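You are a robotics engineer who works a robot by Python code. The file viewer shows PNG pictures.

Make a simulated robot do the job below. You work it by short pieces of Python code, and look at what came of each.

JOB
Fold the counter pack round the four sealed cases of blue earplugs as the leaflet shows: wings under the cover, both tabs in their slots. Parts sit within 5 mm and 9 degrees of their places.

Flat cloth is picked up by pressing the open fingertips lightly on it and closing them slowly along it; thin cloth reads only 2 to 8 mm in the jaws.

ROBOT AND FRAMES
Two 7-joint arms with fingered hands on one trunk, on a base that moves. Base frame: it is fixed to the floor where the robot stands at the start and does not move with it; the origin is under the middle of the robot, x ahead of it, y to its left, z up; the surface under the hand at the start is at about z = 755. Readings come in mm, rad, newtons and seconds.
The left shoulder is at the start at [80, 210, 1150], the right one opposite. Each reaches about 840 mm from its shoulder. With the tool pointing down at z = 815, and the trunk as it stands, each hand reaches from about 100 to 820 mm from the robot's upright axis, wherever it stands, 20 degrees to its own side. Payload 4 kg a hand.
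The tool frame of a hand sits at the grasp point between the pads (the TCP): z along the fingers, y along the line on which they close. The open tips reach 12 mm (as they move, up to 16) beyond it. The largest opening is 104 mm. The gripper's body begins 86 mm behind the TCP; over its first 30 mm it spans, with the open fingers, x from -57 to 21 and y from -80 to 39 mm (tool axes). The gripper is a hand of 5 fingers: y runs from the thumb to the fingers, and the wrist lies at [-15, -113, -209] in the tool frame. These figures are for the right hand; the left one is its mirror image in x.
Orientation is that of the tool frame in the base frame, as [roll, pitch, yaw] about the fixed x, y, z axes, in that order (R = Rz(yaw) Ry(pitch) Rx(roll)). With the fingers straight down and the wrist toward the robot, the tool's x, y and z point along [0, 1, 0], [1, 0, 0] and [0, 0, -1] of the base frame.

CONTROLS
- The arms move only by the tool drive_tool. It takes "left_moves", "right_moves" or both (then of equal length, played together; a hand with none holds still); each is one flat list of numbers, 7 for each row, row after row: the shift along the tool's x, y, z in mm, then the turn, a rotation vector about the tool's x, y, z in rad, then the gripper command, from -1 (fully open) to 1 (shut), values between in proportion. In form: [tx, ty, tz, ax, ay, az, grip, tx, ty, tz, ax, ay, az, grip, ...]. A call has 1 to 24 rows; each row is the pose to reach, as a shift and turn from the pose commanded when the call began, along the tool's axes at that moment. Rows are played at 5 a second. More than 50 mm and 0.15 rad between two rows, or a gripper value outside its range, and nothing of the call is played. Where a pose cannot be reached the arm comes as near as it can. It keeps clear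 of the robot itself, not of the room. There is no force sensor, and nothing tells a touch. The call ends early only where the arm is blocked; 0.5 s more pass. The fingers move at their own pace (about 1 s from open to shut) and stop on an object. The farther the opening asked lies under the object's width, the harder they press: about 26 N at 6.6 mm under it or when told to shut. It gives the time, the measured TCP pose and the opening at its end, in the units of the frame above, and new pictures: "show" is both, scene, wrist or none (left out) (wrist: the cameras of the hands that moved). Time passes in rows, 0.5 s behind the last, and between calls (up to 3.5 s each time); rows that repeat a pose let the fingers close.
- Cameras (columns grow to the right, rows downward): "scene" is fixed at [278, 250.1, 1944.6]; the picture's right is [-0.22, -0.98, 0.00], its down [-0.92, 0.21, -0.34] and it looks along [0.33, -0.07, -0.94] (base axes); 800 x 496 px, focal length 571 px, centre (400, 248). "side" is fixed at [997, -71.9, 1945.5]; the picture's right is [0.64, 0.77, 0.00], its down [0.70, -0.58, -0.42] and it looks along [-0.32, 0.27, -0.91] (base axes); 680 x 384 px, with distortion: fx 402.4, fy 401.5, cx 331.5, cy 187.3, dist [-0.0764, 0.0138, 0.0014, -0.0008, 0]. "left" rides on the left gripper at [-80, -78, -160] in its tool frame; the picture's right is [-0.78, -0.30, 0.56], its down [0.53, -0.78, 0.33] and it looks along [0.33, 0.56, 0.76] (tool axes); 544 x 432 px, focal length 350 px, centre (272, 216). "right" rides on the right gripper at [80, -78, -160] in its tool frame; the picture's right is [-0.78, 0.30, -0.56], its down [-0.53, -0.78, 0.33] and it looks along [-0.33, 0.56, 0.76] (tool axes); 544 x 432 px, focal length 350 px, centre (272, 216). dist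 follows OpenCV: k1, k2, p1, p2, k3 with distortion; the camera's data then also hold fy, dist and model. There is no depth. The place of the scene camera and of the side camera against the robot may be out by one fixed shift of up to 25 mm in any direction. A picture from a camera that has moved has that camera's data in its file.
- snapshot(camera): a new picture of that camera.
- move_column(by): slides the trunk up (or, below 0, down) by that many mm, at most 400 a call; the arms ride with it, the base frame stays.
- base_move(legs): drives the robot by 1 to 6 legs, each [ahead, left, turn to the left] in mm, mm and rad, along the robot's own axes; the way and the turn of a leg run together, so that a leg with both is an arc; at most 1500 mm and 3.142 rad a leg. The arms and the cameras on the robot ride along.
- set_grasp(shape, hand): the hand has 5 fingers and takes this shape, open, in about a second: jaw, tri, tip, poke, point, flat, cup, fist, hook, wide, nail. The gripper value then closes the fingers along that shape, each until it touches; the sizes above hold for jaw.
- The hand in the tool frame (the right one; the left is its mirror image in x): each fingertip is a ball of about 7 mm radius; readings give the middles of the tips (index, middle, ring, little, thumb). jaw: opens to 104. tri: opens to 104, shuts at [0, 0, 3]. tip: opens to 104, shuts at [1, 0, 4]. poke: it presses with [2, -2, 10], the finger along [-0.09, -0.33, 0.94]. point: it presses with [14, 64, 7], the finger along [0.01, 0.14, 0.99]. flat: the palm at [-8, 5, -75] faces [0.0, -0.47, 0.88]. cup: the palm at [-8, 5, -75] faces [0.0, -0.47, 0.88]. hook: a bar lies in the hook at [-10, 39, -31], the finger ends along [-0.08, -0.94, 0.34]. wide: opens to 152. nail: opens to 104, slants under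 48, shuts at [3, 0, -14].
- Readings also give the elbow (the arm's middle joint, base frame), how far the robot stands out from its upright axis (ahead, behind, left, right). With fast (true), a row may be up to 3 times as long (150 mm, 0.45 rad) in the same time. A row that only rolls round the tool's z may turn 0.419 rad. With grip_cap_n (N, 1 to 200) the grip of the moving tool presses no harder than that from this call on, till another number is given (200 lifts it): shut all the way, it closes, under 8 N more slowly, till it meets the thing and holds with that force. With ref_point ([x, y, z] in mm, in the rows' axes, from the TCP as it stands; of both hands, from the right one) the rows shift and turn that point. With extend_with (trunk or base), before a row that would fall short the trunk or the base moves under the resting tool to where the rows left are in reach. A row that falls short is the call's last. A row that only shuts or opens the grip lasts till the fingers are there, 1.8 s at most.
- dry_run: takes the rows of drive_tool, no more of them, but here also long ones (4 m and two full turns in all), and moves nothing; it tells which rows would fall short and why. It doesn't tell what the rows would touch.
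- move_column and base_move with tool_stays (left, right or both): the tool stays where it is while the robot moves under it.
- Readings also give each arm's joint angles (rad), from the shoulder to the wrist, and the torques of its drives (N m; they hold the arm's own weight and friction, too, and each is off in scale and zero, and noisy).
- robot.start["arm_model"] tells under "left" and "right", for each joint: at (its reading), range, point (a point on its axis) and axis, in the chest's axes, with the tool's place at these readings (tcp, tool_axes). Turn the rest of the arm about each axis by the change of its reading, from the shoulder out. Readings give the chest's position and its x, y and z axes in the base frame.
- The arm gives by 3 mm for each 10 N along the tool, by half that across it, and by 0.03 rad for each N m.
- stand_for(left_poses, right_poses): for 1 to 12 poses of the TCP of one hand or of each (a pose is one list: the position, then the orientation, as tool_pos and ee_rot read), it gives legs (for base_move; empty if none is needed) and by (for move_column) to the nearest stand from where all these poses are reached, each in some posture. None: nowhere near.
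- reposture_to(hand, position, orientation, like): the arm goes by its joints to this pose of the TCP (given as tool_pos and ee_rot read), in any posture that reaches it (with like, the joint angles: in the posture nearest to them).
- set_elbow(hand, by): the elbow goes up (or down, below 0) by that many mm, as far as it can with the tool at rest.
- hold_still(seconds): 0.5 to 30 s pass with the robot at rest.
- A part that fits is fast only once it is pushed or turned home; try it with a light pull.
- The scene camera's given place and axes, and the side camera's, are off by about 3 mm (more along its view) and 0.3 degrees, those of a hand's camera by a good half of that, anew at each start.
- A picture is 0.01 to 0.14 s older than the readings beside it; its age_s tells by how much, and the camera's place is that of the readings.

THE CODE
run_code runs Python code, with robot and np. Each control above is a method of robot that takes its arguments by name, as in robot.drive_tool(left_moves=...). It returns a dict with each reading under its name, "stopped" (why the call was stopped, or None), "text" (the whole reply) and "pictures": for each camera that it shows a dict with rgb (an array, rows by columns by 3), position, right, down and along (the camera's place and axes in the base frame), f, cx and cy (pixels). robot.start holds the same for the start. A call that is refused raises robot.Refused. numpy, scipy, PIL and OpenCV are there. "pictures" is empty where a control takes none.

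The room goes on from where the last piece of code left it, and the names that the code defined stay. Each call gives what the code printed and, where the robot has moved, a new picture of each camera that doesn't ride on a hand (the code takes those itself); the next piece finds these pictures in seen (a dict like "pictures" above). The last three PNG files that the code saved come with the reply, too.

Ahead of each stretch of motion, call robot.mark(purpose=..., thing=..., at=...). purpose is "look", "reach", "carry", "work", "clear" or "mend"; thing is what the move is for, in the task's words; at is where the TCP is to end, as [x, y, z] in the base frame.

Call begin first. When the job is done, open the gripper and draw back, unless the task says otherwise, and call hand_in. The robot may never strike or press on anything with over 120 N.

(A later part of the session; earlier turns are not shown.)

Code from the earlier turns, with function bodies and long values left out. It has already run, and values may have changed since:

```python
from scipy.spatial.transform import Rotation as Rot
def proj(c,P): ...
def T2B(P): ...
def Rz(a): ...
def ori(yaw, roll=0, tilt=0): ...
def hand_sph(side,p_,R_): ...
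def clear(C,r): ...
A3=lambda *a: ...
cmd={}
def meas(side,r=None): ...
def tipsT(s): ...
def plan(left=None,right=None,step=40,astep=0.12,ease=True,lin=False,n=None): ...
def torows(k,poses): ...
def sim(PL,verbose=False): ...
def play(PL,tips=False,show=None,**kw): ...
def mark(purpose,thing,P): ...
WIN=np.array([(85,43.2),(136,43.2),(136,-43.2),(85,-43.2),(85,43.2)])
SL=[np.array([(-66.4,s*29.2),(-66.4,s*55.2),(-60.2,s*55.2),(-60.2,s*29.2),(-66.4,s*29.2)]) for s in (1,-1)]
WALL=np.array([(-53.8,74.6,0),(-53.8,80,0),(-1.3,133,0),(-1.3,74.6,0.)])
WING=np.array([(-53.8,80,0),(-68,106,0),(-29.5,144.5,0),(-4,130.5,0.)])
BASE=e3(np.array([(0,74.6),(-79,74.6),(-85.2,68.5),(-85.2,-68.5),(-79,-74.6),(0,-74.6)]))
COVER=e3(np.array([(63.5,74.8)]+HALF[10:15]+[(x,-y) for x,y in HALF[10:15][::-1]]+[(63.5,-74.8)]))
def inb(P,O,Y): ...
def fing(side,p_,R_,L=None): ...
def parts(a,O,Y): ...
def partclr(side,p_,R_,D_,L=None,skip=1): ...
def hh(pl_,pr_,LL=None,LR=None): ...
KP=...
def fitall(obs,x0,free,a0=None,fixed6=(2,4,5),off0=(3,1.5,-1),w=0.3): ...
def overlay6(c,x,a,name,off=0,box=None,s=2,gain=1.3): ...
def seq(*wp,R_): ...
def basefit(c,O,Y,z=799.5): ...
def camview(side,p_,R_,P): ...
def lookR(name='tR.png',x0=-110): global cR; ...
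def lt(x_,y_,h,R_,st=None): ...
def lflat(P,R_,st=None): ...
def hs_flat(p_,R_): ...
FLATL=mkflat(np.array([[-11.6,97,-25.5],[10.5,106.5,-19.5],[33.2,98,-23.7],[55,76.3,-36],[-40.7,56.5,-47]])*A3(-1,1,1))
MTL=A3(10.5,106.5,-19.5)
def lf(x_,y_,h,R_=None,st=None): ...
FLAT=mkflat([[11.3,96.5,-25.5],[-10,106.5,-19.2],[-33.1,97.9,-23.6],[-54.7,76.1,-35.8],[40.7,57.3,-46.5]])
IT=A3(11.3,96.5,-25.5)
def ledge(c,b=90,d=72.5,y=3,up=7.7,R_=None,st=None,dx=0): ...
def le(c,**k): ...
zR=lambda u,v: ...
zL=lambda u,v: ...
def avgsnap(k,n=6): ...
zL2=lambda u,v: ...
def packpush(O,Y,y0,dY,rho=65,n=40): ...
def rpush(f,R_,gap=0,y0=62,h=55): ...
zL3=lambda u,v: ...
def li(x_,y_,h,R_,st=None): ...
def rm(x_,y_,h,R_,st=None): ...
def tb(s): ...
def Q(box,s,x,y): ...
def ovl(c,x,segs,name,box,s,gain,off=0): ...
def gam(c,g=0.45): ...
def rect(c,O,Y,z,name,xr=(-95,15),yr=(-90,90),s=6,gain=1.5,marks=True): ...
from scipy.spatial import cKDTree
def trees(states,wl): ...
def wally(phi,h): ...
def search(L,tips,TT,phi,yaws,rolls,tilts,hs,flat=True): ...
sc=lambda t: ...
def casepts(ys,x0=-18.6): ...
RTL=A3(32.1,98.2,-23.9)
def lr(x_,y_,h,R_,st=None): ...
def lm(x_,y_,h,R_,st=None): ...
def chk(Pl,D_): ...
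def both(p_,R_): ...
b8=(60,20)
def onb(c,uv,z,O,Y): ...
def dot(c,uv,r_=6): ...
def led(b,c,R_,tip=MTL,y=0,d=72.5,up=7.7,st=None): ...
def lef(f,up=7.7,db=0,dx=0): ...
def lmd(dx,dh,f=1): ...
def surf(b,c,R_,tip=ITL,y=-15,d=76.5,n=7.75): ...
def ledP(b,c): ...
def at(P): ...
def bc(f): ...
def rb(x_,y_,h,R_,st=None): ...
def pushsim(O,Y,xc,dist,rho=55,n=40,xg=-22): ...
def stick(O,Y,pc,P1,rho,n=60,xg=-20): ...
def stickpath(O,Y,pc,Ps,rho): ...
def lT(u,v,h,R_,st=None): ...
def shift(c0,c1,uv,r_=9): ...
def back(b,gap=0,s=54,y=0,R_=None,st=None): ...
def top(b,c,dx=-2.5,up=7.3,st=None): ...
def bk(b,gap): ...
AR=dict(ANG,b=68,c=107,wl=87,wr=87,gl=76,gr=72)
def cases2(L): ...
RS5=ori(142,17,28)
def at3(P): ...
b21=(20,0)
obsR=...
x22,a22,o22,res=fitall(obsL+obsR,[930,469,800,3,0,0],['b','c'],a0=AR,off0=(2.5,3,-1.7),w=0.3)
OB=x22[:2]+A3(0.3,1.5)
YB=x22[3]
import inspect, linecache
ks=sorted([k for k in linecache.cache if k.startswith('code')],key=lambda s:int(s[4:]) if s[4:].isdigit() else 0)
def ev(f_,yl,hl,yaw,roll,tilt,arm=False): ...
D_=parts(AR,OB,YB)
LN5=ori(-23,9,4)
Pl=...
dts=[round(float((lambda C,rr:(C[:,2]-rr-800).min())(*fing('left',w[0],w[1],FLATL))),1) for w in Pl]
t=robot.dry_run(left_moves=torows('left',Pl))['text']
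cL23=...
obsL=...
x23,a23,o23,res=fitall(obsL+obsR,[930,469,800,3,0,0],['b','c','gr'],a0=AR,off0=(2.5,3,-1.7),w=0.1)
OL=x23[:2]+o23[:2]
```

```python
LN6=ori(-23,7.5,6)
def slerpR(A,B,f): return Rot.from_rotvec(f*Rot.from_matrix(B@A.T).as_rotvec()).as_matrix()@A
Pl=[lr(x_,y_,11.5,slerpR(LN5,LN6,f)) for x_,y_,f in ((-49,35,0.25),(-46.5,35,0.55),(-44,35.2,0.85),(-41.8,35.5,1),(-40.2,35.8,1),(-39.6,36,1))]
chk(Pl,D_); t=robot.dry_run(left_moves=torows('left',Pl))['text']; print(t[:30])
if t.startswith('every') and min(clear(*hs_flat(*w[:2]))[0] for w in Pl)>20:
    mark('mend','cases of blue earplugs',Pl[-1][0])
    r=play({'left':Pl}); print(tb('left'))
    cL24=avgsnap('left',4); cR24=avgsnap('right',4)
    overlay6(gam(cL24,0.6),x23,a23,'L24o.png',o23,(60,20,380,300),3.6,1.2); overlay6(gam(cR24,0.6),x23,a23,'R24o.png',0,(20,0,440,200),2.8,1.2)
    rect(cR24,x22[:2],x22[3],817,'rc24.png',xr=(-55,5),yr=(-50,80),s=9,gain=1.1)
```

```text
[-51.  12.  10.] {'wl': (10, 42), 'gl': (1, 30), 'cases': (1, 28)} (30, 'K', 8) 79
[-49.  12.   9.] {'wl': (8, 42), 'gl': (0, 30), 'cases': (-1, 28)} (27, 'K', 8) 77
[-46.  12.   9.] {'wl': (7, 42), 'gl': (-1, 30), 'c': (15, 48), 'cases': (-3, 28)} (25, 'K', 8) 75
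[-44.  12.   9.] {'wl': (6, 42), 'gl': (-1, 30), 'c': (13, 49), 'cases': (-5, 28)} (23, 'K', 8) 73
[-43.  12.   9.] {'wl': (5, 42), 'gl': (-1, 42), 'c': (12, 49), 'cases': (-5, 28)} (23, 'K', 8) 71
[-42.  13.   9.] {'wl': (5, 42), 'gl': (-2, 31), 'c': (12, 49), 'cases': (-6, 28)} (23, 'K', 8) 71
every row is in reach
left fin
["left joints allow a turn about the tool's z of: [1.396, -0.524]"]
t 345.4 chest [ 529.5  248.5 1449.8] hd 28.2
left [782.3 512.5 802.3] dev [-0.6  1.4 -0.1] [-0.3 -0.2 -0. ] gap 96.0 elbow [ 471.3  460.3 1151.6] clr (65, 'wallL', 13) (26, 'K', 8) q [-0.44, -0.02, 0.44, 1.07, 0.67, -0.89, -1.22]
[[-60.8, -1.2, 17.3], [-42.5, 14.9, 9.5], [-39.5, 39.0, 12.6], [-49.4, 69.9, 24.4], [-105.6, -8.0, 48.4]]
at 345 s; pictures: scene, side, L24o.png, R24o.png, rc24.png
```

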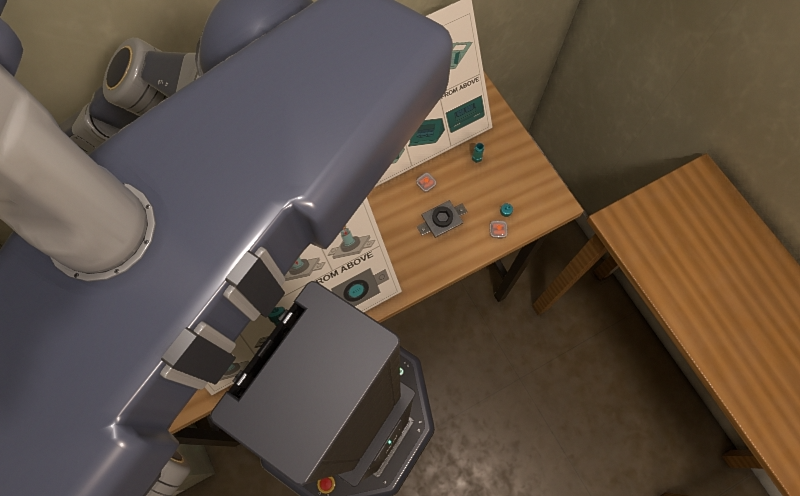

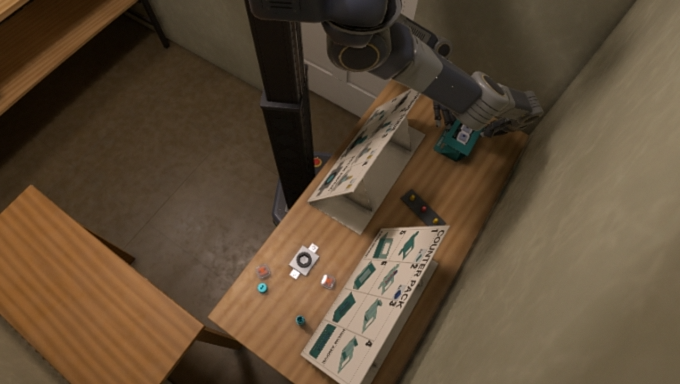

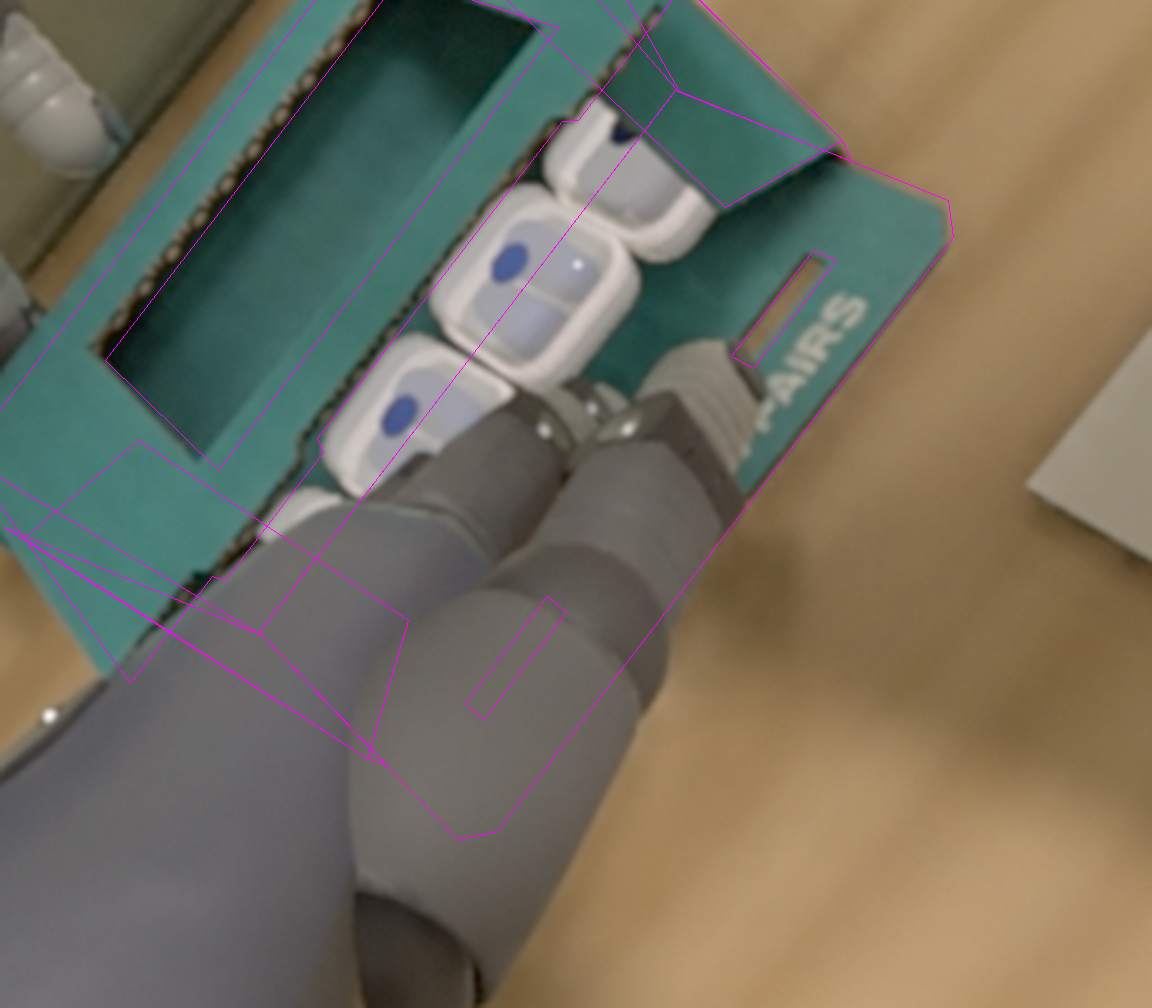

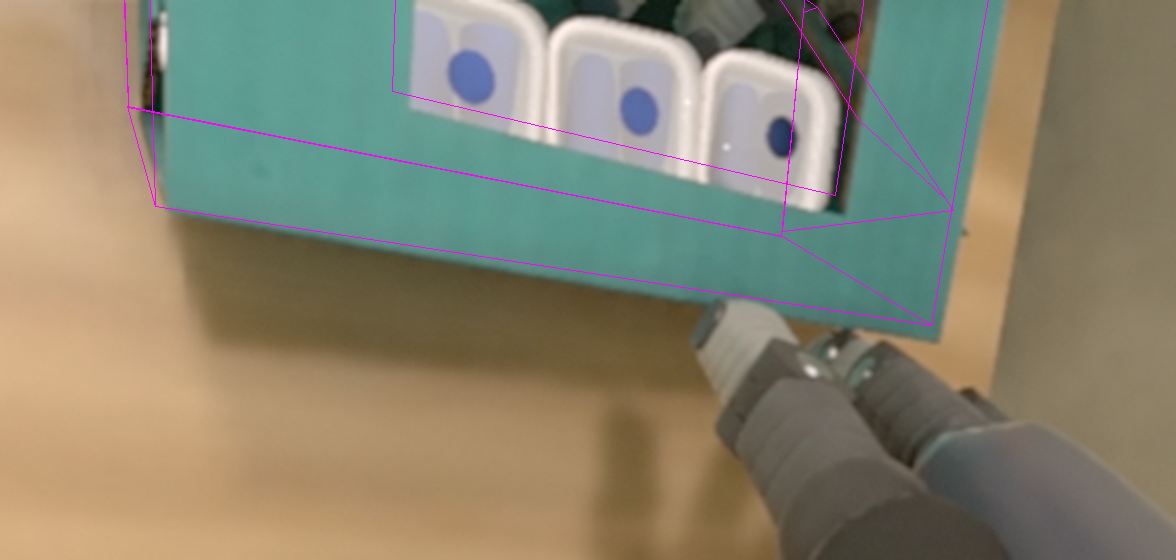

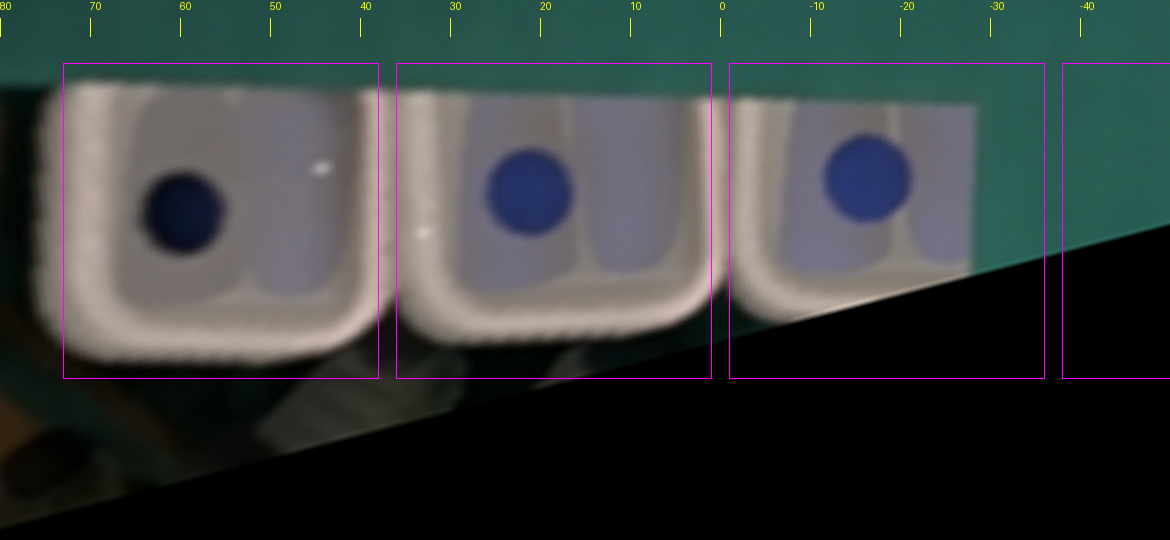

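```python
obsR=[('R',cR24,k,Q(b21,2.8,*v)) for k,v in dict(tR=(170,213),tL=(941,342),wnR=(410,106),wnL=(845,213),hR=(142,110)).items()]
obsL=[('L',cL24,k,Q(b8,3.6,*v)) for k,v in dict(cL=(109,682),wfL=(199,460),wnL=(95,349),bFR1=(950,243),bFR2=(946,207),rnear=(722,210),sRfr=(833,266)).items()]
x24,a24,o24,res=fitall(obsL+obsR,[931,471,800,2,0,0],['b','c','gr'],a0=AR,off0=(2.6,4,-3),w=0.2); print(x24,a24,o24,res)
for uv in ((782,137),(639,111),(472,77)): print(onb(cR24,Q(b21,2.8,*uv),817,x24[:2],x24[3]))
OL=x24[:2]+o24[:2]
for uv in ((510,263),(400,415),(624,132)): print(onb(cL24,Q(b8,3.6,*uv),817+o24[2],OL,x24[3]))
print([np.round(np.r_[inb(t,x24[:2],x24[3]),t[2]-800],1).tolist() for t in tipsT('right')])
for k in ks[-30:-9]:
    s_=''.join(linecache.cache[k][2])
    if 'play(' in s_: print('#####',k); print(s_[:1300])
```

```text
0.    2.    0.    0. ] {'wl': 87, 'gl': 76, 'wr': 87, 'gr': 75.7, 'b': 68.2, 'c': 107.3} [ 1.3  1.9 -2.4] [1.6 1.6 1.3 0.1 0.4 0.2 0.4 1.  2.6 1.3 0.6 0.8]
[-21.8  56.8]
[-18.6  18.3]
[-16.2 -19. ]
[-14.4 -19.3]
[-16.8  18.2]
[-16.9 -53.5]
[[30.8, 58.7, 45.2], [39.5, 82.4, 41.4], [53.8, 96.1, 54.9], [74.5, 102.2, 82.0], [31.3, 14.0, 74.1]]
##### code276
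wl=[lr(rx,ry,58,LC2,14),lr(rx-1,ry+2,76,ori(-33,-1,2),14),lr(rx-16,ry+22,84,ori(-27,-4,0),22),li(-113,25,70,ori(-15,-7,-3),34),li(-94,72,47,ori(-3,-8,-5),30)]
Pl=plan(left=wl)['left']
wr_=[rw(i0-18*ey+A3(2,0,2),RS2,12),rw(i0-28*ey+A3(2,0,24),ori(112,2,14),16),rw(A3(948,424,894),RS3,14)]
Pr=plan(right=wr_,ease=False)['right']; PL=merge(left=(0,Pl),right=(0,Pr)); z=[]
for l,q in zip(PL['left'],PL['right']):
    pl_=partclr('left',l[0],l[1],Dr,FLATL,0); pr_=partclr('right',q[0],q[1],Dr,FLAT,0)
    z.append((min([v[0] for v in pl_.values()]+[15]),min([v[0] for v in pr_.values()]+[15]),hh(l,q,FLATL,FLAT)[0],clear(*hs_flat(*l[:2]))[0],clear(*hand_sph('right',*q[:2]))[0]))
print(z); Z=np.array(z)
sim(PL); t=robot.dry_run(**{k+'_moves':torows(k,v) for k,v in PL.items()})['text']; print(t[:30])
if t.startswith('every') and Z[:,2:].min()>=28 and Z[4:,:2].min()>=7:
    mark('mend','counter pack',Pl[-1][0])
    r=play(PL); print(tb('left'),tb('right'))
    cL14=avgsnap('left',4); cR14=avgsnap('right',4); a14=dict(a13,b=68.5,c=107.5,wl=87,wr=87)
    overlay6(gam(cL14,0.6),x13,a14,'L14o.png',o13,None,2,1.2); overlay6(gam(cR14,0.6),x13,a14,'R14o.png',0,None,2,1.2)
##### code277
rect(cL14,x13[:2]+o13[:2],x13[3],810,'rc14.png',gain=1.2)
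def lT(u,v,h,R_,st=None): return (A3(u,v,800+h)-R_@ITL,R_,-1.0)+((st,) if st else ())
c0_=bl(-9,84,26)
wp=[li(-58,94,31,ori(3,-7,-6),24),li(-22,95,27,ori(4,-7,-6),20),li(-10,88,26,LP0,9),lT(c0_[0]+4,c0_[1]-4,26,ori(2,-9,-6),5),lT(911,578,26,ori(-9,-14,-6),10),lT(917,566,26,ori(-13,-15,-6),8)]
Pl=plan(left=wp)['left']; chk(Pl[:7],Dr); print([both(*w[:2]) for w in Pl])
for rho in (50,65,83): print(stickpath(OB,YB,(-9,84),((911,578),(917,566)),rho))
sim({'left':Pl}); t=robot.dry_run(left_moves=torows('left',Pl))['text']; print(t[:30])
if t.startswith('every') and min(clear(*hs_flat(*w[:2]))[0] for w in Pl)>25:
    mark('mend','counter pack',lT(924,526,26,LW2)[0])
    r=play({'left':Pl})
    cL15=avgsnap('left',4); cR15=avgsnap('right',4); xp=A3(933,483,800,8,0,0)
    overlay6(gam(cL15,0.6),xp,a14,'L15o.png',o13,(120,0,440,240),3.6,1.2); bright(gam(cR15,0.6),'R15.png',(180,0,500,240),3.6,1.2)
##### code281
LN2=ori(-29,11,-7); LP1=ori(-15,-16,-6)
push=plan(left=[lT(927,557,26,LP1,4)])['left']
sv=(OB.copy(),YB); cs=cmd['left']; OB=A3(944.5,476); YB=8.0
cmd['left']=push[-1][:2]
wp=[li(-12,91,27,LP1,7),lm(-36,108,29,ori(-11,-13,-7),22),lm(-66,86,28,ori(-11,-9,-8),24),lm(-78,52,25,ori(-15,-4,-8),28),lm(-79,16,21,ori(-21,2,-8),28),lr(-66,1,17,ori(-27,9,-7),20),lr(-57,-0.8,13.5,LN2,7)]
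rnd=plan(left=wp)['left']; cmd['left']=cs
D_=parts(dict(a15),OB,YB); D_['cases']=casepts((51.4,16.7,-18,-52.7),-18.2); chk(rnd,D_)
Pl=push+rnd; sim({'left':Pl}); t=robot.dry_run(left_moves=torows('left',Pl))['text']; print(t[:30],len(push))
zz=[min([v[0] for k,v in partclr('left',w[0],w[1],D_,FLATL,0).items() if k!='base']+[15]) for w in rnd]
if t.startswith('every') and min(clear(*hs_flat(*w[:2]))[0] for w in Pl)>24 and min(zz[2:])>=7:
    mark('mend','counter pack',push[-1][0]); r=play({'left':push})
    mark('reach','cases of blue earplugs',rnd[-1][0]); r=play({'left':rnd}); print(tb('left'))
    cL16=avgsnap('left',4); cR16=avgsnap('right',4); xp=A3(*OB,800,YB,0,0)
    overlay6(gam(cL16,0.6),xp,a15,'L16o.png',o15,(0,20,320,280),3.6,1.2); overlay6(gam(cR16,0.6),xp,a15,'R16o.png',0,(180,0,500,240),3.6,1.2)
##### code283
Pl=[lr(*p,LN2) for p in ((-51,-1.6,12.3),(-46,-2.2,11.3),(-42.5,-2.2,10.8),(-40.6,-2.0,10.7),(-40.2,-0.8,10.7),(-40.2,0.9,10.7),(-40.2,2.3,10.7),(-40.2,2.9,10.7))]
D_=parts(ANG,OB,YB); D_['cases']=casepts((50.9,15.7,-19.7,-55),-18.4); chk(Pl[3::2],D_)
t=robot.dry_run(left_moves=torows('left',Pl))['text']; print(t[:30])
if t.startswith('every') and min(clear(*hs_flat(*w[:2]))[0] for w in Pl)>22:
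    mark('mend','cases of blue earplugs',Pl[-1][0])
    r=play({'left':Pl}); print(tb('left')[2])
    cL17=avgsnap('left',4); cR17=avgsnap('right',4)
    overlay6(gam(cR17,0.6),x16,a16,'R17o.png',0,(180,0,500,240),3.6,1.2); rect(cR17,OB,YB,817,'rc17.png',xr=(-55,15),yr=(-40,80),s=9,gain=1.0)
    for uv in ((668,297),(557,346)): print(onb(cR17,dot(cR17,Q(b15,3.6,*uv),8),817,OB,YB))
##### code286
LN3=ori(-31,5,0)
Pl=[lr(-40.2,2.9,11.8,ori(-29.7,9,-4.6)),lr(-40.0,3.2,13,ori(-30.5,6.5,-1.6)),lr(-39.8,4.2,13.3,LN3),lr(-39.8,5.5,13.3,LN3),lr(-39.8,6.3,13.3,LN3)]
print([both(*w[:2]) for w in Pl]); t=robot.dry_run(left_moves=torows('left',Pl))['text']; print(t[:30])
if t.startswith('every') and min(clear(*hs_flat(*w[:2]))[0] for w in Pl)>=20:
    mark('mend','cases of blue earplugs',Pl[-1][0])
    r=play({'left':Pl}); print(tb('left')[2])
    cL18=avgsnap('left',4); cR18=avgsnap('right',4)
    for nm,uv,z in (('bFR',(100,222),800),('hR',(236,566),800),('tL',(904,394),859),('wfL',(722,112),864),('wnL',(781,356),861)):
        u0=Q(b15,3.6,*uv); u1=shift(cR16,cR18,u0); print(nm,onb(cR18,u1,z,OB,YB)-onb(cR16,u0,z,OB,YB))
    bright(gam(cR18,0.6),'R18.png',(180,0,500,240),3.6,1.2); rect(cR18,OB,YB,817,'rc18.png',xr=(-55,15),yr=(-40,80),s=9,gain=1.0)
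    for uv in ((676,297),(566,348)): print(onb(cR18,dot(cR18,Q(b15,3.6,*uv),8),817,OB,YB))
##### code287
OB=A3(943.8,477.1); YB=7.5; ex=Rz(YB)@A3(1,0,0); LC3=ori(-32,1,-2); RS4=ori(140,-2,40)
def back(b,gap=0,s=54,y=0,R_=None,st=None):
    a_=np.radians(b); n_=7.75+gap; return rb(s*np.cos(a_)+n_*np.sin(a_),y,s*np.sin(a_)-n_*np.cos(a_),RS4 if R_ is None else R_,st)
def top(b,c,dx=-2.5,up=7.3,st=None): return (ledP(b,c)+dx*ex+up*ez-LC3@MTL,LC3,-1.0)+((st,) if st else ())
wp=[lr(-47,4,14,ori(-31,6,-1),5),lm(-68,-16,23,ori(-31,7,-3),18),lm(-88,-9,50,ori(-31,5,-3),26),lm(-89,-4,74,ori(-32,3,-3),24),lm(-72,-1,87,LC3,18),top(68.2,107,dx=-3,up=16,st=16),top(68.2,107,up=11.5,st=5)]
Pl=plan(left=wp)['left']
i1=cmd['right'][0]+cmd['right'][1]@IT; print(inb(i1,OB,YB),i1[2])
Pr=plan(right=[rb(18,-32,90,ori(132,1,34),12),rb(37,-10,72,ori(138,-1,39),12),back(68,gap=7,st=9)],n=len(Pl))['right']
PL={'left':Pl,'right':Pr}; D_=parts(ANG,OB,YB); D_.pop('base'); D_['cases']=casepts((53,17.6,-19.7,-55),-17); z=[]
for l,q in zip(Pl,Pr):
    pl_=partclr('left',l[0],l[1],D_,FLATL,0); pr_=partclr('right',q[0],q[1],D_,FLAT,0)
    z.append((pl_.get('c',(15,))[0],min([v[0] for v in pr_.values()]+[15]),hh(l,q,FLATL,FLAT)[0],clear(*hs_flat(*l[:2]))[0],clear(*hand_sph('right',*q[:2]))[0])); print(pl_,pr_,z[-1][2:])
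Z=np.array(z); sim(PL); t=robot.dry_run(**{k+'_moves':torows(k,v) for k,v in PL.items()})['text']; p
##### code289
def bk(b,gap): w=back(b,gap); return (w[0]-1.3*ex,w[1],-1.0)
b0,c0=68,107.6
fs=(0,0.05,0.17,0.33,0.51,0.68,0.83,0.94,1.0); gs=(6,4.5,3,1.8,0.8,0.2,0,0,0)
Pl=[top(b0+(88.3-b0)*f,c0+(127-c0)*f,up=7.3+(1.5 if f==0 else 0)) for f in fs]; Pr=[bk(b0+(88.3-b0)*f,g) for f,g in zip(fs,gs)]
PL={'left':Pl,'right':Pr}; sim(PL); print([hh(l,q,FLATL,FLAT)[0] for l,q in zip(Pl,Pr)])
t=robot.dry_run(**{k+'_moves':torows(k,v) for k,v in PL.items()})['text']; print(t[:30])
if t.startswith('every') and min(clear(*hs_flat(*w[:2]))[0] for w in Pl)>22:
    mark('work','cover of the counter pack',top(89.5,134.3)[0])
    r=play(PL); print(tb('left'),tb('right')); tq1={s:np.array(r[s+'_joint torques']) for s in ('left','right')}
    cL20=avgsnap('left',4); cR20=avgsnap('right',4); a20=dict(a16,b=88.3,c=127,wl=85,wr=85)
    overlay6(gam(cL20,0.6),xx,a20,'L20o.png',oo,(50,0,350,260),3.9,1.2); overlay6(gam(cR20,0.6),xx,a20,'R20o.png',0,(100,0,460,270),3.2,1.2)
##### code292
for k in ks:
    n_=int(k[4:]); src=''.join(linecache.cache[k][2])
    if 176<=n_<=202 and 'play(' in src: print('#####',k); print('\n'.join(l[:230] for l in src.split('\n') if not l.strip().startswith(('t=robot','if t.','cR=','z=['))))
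at 345 s; pictures: none, as the robot has not moved
```

```python
print('COVER',np.round(COVER,1).tolist()); print('WIN',np.round(WIN,1).tolist()); print('SL',np.round(SL,1).tolist()); print('BASE',np.round(BASE,1).tolist()); print('WING',np.round(WING,1).tolist(),'WALL',np.round(WALL,1).tolist())
L_=[k for k in ks if "mark('work','cover" in ''.join(linecache.cache[k][2]) or "mark('clear','cover" in ''.join(linecache.cache[k][2]) or "mark('mend','cover" in ''.join(linecache.cache[k][2])]
print(L_)
```

```text
COVER [[63.5, 74.8, 0.0], [152.0, 74.8, 0.0], [152.0, 55.0, 0.0], [155.3, 54.0, 0.0], [155.3, 30.5, 0.0], [152.0, 29.5, 0.0], [152.0, -29.5, 0.0], [155.3, -30.5, 0.0], [155.3, -54.0, 0.0], [152.0, -55.0, 0.0], [152.0, -74.8, 0.0], [63.5, -74.8, 0.0]]
WIN [[85.0, 43.2], [136.0, 43.2], [136.0, -43.2], [85.0, -43.2], [85.0, 43.2]]
SL [[[-66.4, 29.2], [-66.4, 55.2], [-60.2, 55.2], [-60.2, 29.2], [-66.4, 29.2]], [[-66.4, -29.2], [-66.4, -55.2], [-60.2, -55.2], [-60.2, -29.2], [-66.4, -29.2]]]
BASE [[0.0, 74.6, 0.0], [-79.0, 74.6, 0.0], [-85.2, 68.5, 0.0], [-85.2, -68.5, 0.0], [-79.0, -74.6, 0.0], [0.0, -74.6, 0.0]]
WING [[-53.8, 80.0, 0.0], [-68.0, 106.0, 0.0], [-29.5, 144.5, 0.0], [-4.0, 130.5, 0.0]] WALL [[-53.8, 74.6, 0.0], [-53.8, 80.0, 0.0], [-1.3, 133.0, 0.0], [-1.3, 74.6, 0.0]]
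['code146', 'code170', 'code203', 'code207', 'code209', 'code214', 'code260', 'code265', 'code266', 'code289', 'code297']
at 345 s; pictures: none, as the robot has not moved
```

```python
print(x24,o24)
pcur=cmd['left'][0].copy(); Rcur=cmd['left'][1].copy()
OB=x24[:2]+A3(0.5,0.8); YB=x24[3]; ex=Rz(YB)@A3(1,0,0); ey=Rz(YB)@A3(0,1,0)
ST=[(68.2,107.3),(78,118),(88,128),(90,135),(90,138)]; DD=[parts(dict(AR,b=b_,c=c_,wl=85,gl=76 if c_<125 else 90),OB,YB) for b_,c_ in ST]; TC=[cKDTree(np.vstack([D[k] for k in ('c','wl','gl')])) for D in DD]; out=[]
for y in (56,59):
  for yaw in range(-26,-5,4):
    for roll in range(-8,13,4):
      for tilt in range(0,21,5):
        R_=ori(yaw,roll,tilt); dm=(99,); hc=99
        for (b_,c_),T_ in zip(ST,TC):
            p_=surf(b_,c_,R_,MTL,y,68)[0]; C,rr=fing('left',p_,R_,FLATL); d=T_.query(C)[0]-rr-0.75; d[14:17]=99
            dm=min(dm,(round(float(d.min()),1),int(d.argmin()),c_),(round(float((C[:,2]-rr-800).min()),1),'t',c_)) if abs(d.min()-(C[:,2]-rr-800).min())>0.2 and abs(dm[0]-(C[:,2]-rr-800).min())>0.2 else min(dm,(round(float(d.min()),1),int(d.argmin()),c_),key=lambda t:t[0]); hc=min(hc,*both(p_,R_))
        out.append((y,yaw,roll,tilt,dm,hc))
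out.sort(key=lambda t:-min(t[4][0]*8,t[5])); [print(t) for t in out[:12]]
```

```text
[931.2 471.5 800.    2.    0.    0. ] [ 1.3  1.9 -2.4]
(59, -14, 4, 0, (5.1, 28, 138), 43)
(59, -18, 0, 5, (5.0, 28, 138), 42)
(59, -14, 8, 10, (4.9, 28, 138), 41)
(59, -14, 4, 5, (5.3, 28, 138), 38)
(59, -14, 12, 20, (4.8, 28, 138), 38)
(59, -18, 0, 0, (4.7, 0, 107.3), 47)
(59, -22, -4, 10, (4.6, 28, 138), 40)
(59, -14, 8, 5, (4.6, 28, 138), 42)
(59, -14, 12, 15, (4.6, 28, 138), 39)
(59, -18, 4, 10, (4.5, 28, 138), 44)
(59, -18, 4, 15, (4.5, 28, 138), 36)
(59, -18, 4, 5, (4.4, 28, 138), 42)
at 345 s; pictures: none, as the robot has not moved
```

```python
LC5=ori(-14,4,5); YS=57.0   # left arm reads about +2 mm in y, so the ball lands near y=59
def sf(b,c,d=68,n=7.75,st=None): return surf(b,c,LC5,MTL,YS,d,n)+((st,) if st else ())
def ringb(p_,R_): t_=p_+R_@RTL; return np.r_[inb(t_,OB,YB),t_[2]-800]
r0=ringb(pcur,Rcur); print(r0)
P1=[(pcur+1.0*ex-0.3*ey,Rcur,-1.0),(pcur+1.7*ex-0.6*ey,Rcur,-1.0),(pcur+1.7*ex-0.8*ey,Rcur,-1.0)]
cs=cmd['left']; cmd['left']=P1[-1][:2]
P2=plan(left=[lr(r0[0]-9,r0[1]-1.5,12.5,LN6,6),lr(-68,32,17,ori(-22,7,5),16),lm(-92,22,40,ori(-20,6,4),26),lm(-94,38,68,ori(-17,5,4),26),lm(-76,53,86,ori(-15,4,5),20),sf(68.2,107.3,70,17,14),sf(68.2,107.3,68,12,5)])['left']; cmd['left']=cs
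Pl=P1+P2
D_=parts(dict(AR,b=68.2,c=107.3),OB,YB); D_.pop('base'); chk(Pl,D_); sim({'left':Pl})
t=robot.dry_run(left_moves=torows('left',Pl))['text']; print(t[:30],len(Pl))
```

```text
[-42.2  33.4  11.5]
[-43.  10.   9.] {'wl': (8, 42), 'gl': (-1, 42), 'c': (12, 49), 'cases': (0, 28)} (22, 'K', 8) 70
[-42.   9.   9.] {'wl': (8, 42), 'gl': (-2, 42), 'c': (12, 49), 'cases': (0, 28)} (22, 'K', 8) 69
[-42.   9.   9.] {'wl': (8, 42), 'gl': (-2, 42), 'c': (12, 49), 'cases': (0, 28)} (22, 'K', 8) 69
[-44.   9.   9.] {'wl': (9, 42), 'gl': (0, 42), 'c': (13, 49), 'cases': (1, 28)} (22, 'K', 8) 71
[-50.   9.  10.] {'wl': (12, 42), 'gl': (4, 42), 'cases': (5, 28)} (24, 'K', 8) 76
[-61.   8.  12.] {'gl': (10, 29)} (29, 'K', 8) 86
[-80.  13.  22.] {} (46, 'K', 8) 100
[-94.  26.  47.] {} (66, 'wallL', 0) 112
[-92.  41.  73.] {} (63, 'wallL', 0) 112
[-77.  52.  86.] {'c': (15, 14)} (59, 'wallL', 0) 102
[-62.  56.  84.] {'c': (11, 14)} (57, 'wallL', 0) 87
[-48.  57.  82.] {'c': (10, 14)} (54, 'K', 8) 73
[-44.  57.  80.] {'c': (9, 14)} (52, 'K', 8) 69
[-43.  57.  76.] {'c': (5, 14)} (50, 'K', 8) 67
sim left 14 rows arm (59, 'wallL', 13, 10) hand (22, 'K', 8, 0) err 0.0 elbow [ 436.2  457.7 1156. ] [-0.42, -0.15, 0.4, 1.4, 0.58, -0.93, -0.95]
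every row is in reach
left fin 14
at 345 s; pictures: scene, side
```

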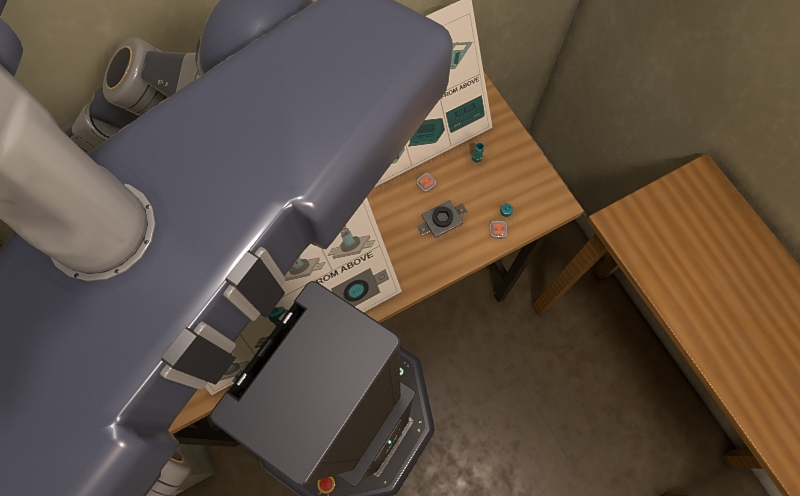

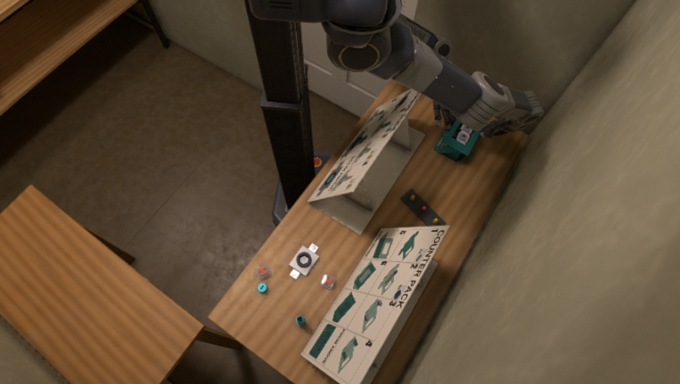

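```python
mark('mend','cases of blue earplugs',P1[-1][0]); r=play({'left':P1[:2]})
mark('reach','cover of the counter pack',P2[-1][0]); r=play({'left':P2}); print(tb('left'),tb('right'))
cL25=avgsnap('left',4); cR25=avgsnap('right',4)
overlay6(gam(cL25,0.6),x24,a24,'L25o.png',o24,(120,40,440,320),3.6,1.2); overlay6(gam(cR25,0.6),x24,a24,'R25o.png',0,(20,0,440,200),2.8,1.2)
```

```text
["left joints allow a turn about the tool's z of: [1.396, -0.349]"]
t 346.3 chest [ 529.6  248.5 1449.8] hd 28.2
left [785.3 510.8 803.1] dev [0.6 0.3 0.7] [-0.2 -0.2 -0.1] gap 96.0 elbow [ 471.3  460.3 1151.6] clr (67, 'wallL', 13) (23, 'K', 8) q [-0.45, -0.02, 0.43, 1.07, 0.66, -0.88, -1.21]
["left joints allow a turn about the tool's z of: [2.443, -3.491]"]
t 348.8 chest [ 529.4  248.6 1449.9] hd 28.2
left [777.1 543.1 868.4] dev [-2.   0.8  1.5] [ 0.1  0.2 -0.3] gap 96.0 elbow [ 432.8  459.5 1158.4] clr (59, 'wallL', 13) (52, 'K', 8) q [-0.47, -0.16, 0.44, 1.41, 0.58, -0.93, -0.95]
[[-60.8, 38.7, 83.6], [-45.3, 58.1, 77.3], [-46.5, 82.1, 81.9], [-61.0, 109.0, 93.1], [-104.7, 22.7, 112.7]] [[30.2, 58.0, 45.2], [38.9, 81.7, 41.4], [53.2, 95.5, 54.9], [74.0, 101.5, 82.0], [30.7, 13.3, 74.1]]
at 349 s; pictures: scene, side, L25o.png, R25o.png
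```

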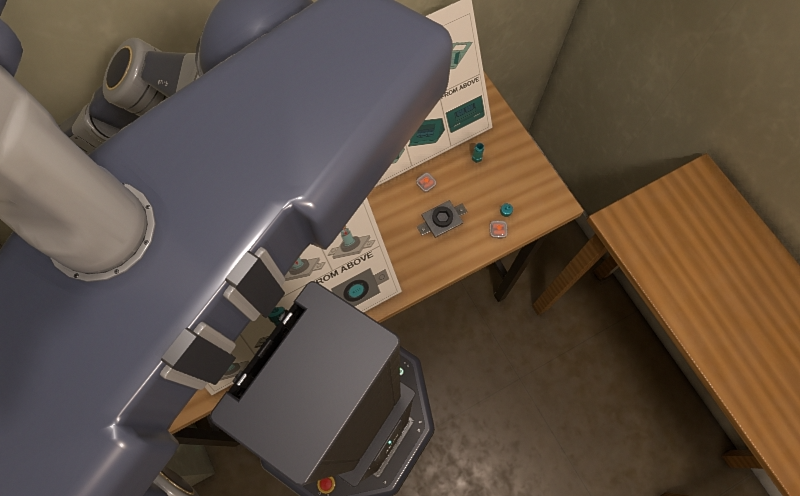

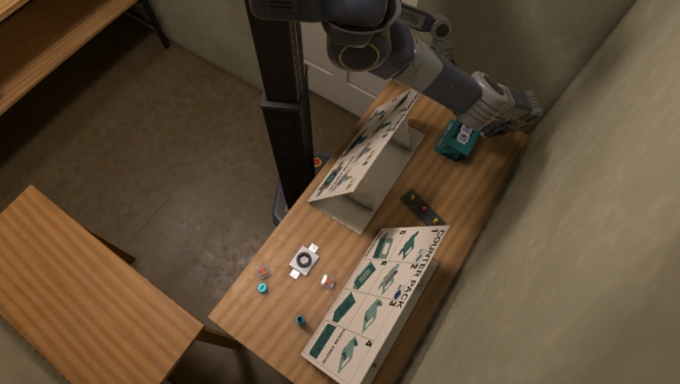

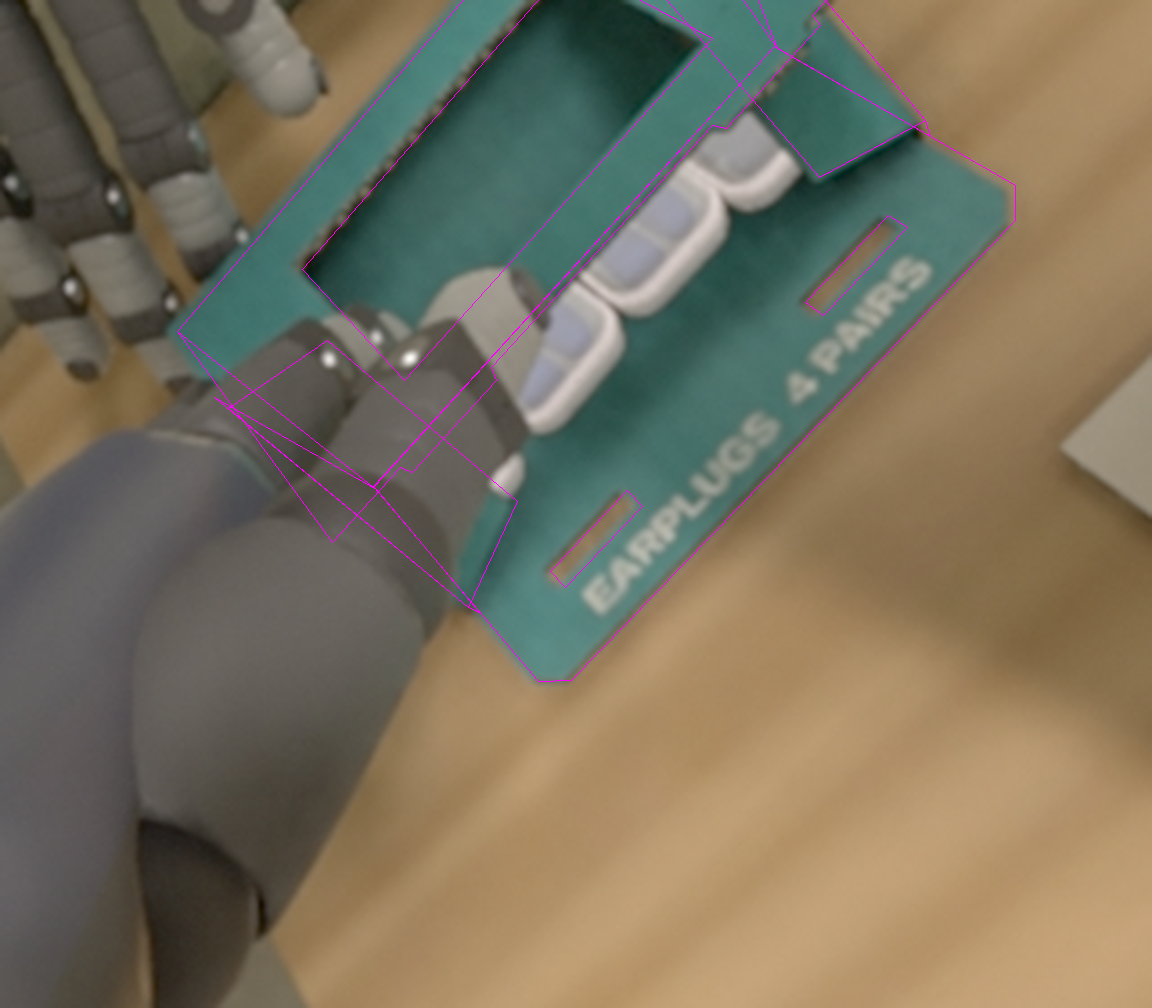

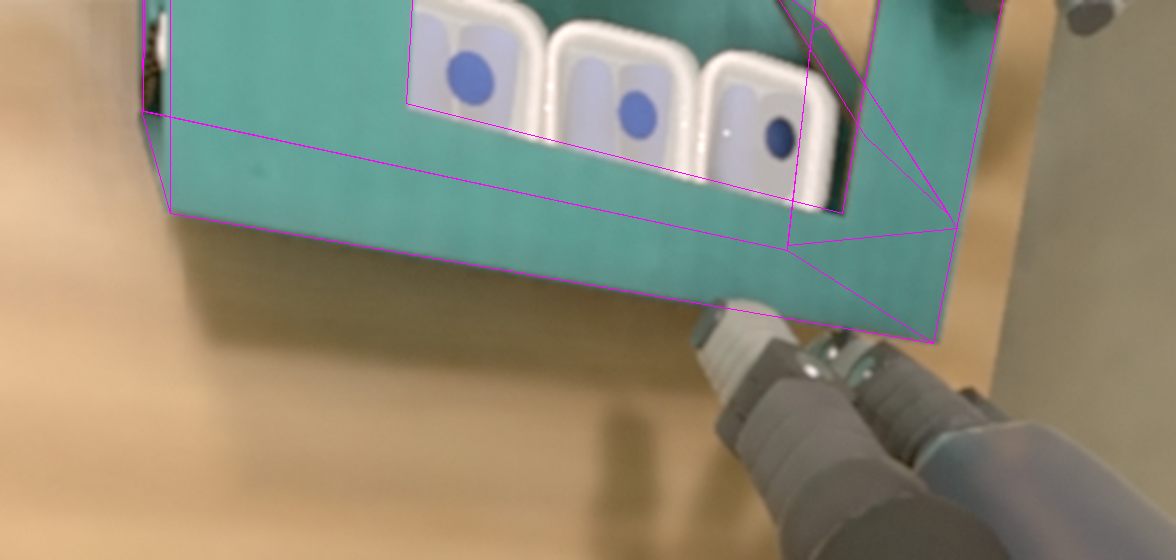

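```python
b25=(120,40)
obsR=[('R',cR25,k,Q(b21,2.8,*v)) for k,v in dict(tR=(167,214),tL=(939,343),wnR=(407,106),wnL=(843,214),hR=(140,114)).items()]
obsL=[('L',cL25,k,Q(b25,3.6,*v)) for k,v in dict(tL=(170,330),wnL=(300,268),wfR=(702,42),bFR1=(1011,228),bFR2=(1010,188),bFL1=(570,683),bFL2=(535,681),rnear=(817,178),sRfr=(901,230),sLfl=(561,587)).items()]
x25,a25,o25,res=fitall(obsL+obsR,[931,471,800,2,0,0],['b','c','gr'],a0=AR,off0=(1.5,2,-2),w=0.2); print(x25,a25,o25,res)
for uv in ((780,138),(637,115),(471,78)): print(onb(cR25,Q(b21,2.8,*uv),817,x25[:2],x25[3]))
tl=tipsT('left'); tr=tipsT('right')
print('left tips in R cam',np.round((proj(cR25,T2B(tl[1:3]))-A3(*b21)+0.5)*2.8), 'minus off',np.round((proj(cR25,T2B(tl[1:3]-o25))-A3(*b21)+0.5)*2.8))
print('right tips in L cam',np.round((proj(cL25,T2B(tr[:3]))-A3(*b25)+0.5)*3.6),np.round((proj(cL25,T2B(tr[:3]+o25))-A3(*b25)+0.5)*3.6))
OL=x25[:2]+o25[:2]
print([np.round(np.r_[inb(t,OL,x25[3]),t[2]-800-o25[2]],1).tolist() for t in tl[:3]],[np.round(np.r_[inb(t,x25[:2],x25[3]),t[2]-800],1).tolist() for t in tr[:2]])
rect(cL25,OL,x25[3],808+o25[2],'rc25L.png',gain=1.3)
```

```text
[931.8 471.2 800.    2.    0.    0. ] {'wl': 87, 'gl': 76, 'wr': 87, 'gr': 72.9, 'b': 68.5, 'c': 106.4} [ 1.7  3.1 -2.8] [1.7 1.  1.3 1.5 0.3 0.9 0.5 0.1 0.3 0.4 0.9 2.4 0.9 0.3 0.5]
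[-22.1  56.7]
[-18.3  18.3]
[-16.5 -18.8]
left tips in R cam [[ 999.  -48.]
 [1103.  -20.]] minus off [[1001.  -70.]
 [1107.  -40.]]
right tips in L cam [[249. 288.]
 [183. 350.]
 [ 87. 336.]] [[246. 300.]
 [180. 361.]
 [ 85. 347.]]
[[-62.7, 36.7, 86.4], [-47.2, 56.1, 80.1], [-48.4, 80.1, 84.7]] [[30.1, 59.1, 45.2], [38.8, 82.8, 41.4]]
at 349 s; pictures: rc25L.png
```

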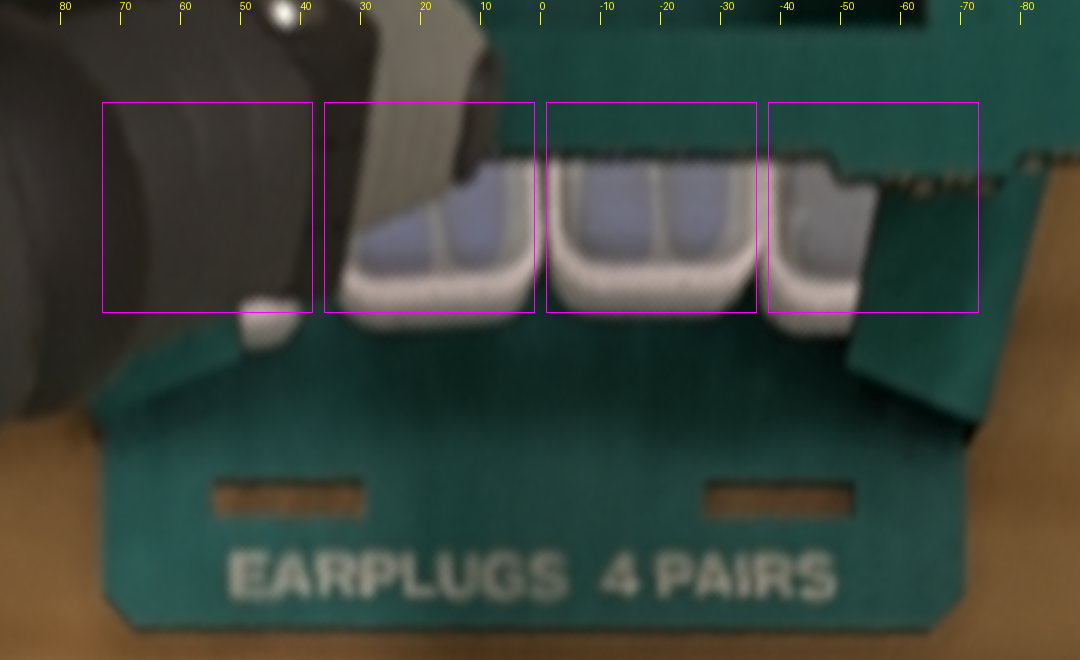

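```python
OB=x25[:2]+A3(0.2,0.5); YB=x25[3]; ex=Rz(YB)@A3(1,0,0); ey=Rz(YB)@A3(0,1,0)
ic=cmd['right'][0]+cmd['right'][1]@IT; print('right cmd tip',inb(ic,OB,YB),ic[2]-800,'dev',meas('right')[0]-cmd['right'][0],'tip dev',tipsT('right')[0]-ic, np.degrees(Rot.from_matrix(cmd['right'][1]@RS5.T).magnitude()))
mc=cmd['left'][0]+cmd['left'][1]@MTL; print('left tip dev',tipsT('left')[1]-mc)
```

```text
right cmd tip [31.6 58.5] 45.46966474828855 dev [-1.5  0.3  0.4] tip dev [-1.7  0.  -0.3] 4.562920905906466e-15
left tip dev [-2.1  1.   1. ]
at 349 s; pictures: none, as the robot has not moved
```

```python
b0,c0=68.5,106.4; b1,c1=87.0,127.0
fs=(0,0.04,0.14,0.28,0.44,0.6,0.75,0.87,0.96,1.0); gs=(5.2,5,4.4,3.6,2.8,2.2,1.8,1.6,1.6,1.6)
def bk(b,gap,y=56,s=54): return back(b,gap,s,y,RS5)
Pl=[sf(b0+(b1-b0)*f,c0+(c1-c0)*f,68+1.5*f,7.75+(1.5 if f==0 else 0)) for f in fs]; Pr=[bk(b0+(b1-b0)*f,g,58.5-2.5*f,53.5+0.5*f) for f,g in zip(fs,gs)]
PL={'left':Pl,'right':Pr}; sim(PL); H=[hh(l,q,FLATL,FLAT)[0] for l,q in zip(Pl,Pr)]; print(H)
for f,q in list(zip(fs,Pr))[::3]: print(partclr('right',q[0],q[1],parts(dict(AR,b=b0+(b1-b0)*f,c=c0+(c1-c0)*f),OB,YB),FLAT,2))
t=robot.dry_run(**{k+'_moves':torows(k,v) for k,v in PL.items()})['text']; print(t[:30])
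if t.startswith('every') and min(clear(*hs_flat(*w[:2]))[0] for w in Pl)>22 and min(clear(*hand_sph('right',*w[:2]))[0] for w in Pr)>22 and min(H)>20:
    mark('work','cover of the counter pack',sf(89.5,135)[0])
    r=play(PL); print(tb('left'),tb('right')); tq1={s:np.array(r[s+'_joint torques']) for s in ('left','right')}
    cL26=avgsnap('left',4); cR26=avgsnap('right',4); a26=dict(AR,b=87,c=126,wl=86,wr=86)
    overlay6(gam(cL26,0.6),x25,a26,'L26o.png',o25,(60,0,380,280),3.6,1.2); overlay6(gam(cR26,0.6),x25,a26,'R26o.png',0,(20,0,440,240),2.8,1.2)
```

```text
sim left 10 rows arm (59, 'wallL', 13, 0) hand (43, 'K', 8, 8) err 0.0 elbow [ 436.4  460.1 1155.9] [-0.47, -0.15, 0.45, 1.24, 0.67, -0.8, -1.08]
sim right 10 rows arm (40, 'wallB', 13, 0) hand (38, 'wallB', 0, 0) err 0.0 elbow [ 928.4  218.5 1297.7] [-0.05, 1.01, -1.94, 0.52, 1.76, -0.64, -1.6]
[67, 66, 65, 64, 63, 62, 61, 61, 60, 60]
{'b': (6, 2), 'c': (6, 2)}
{'b': (5, 2), 'c': (5, 2)}
{'b': (5, 2), 'c': (5, 2)}
{'wl': (14, 14), 'b': (6, 2), 'c': (6, 2)}
every row is in reach
left fin
["left joints allow a turn about the tool's z of: [2.269, -3.316]", "right joints allow a turn about the tool's z of: [0.349, -0.349]"]
t 351.4 chest [ 528.8  248.4 1450.9] hd 28.2
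left [764.3 542.7 822. ] dev [0.2 1.4 0.4] [-0.  -0.2 -0.2] gap 96.0 elbow [ 433.3  456.6 1153.6] clr (59, 'wallL', 13) (44, 'K', 8) q [-0.46, -0.15, 0.45, 1.24, 0.68, -0.8, -1.1]
right [1028.5  483.9  879.3] dev [ 0.1 -0.  -0.8] [ 0.1 -0.2 -0.2] gap 0.2 elbow [ 930.6  216.8 1301.6] clr (62, 'wallB', 13) (58, 'wallB', 0) q [-0.05, 1.03, -2.0, 0.54, 1.78, -0.62, -1.58]
[[-74.0, 39.4, 37.9], [-66.0, 60.8, 24.2], [-59.6, 82.8, 36.2], [-74.3, 109.7, 47.2], [-117.9, 23.4, 66.7]] [[12.1, 55.7, 51.2], [21.0, 79.6, 48.1], [35.3, 93.3, 61.6], [56.1, 99.4, 88.7], [12.7, 11.3, 80.8]]
at 351 s; pictures: scene, side, L26o.png, R26o.png
```

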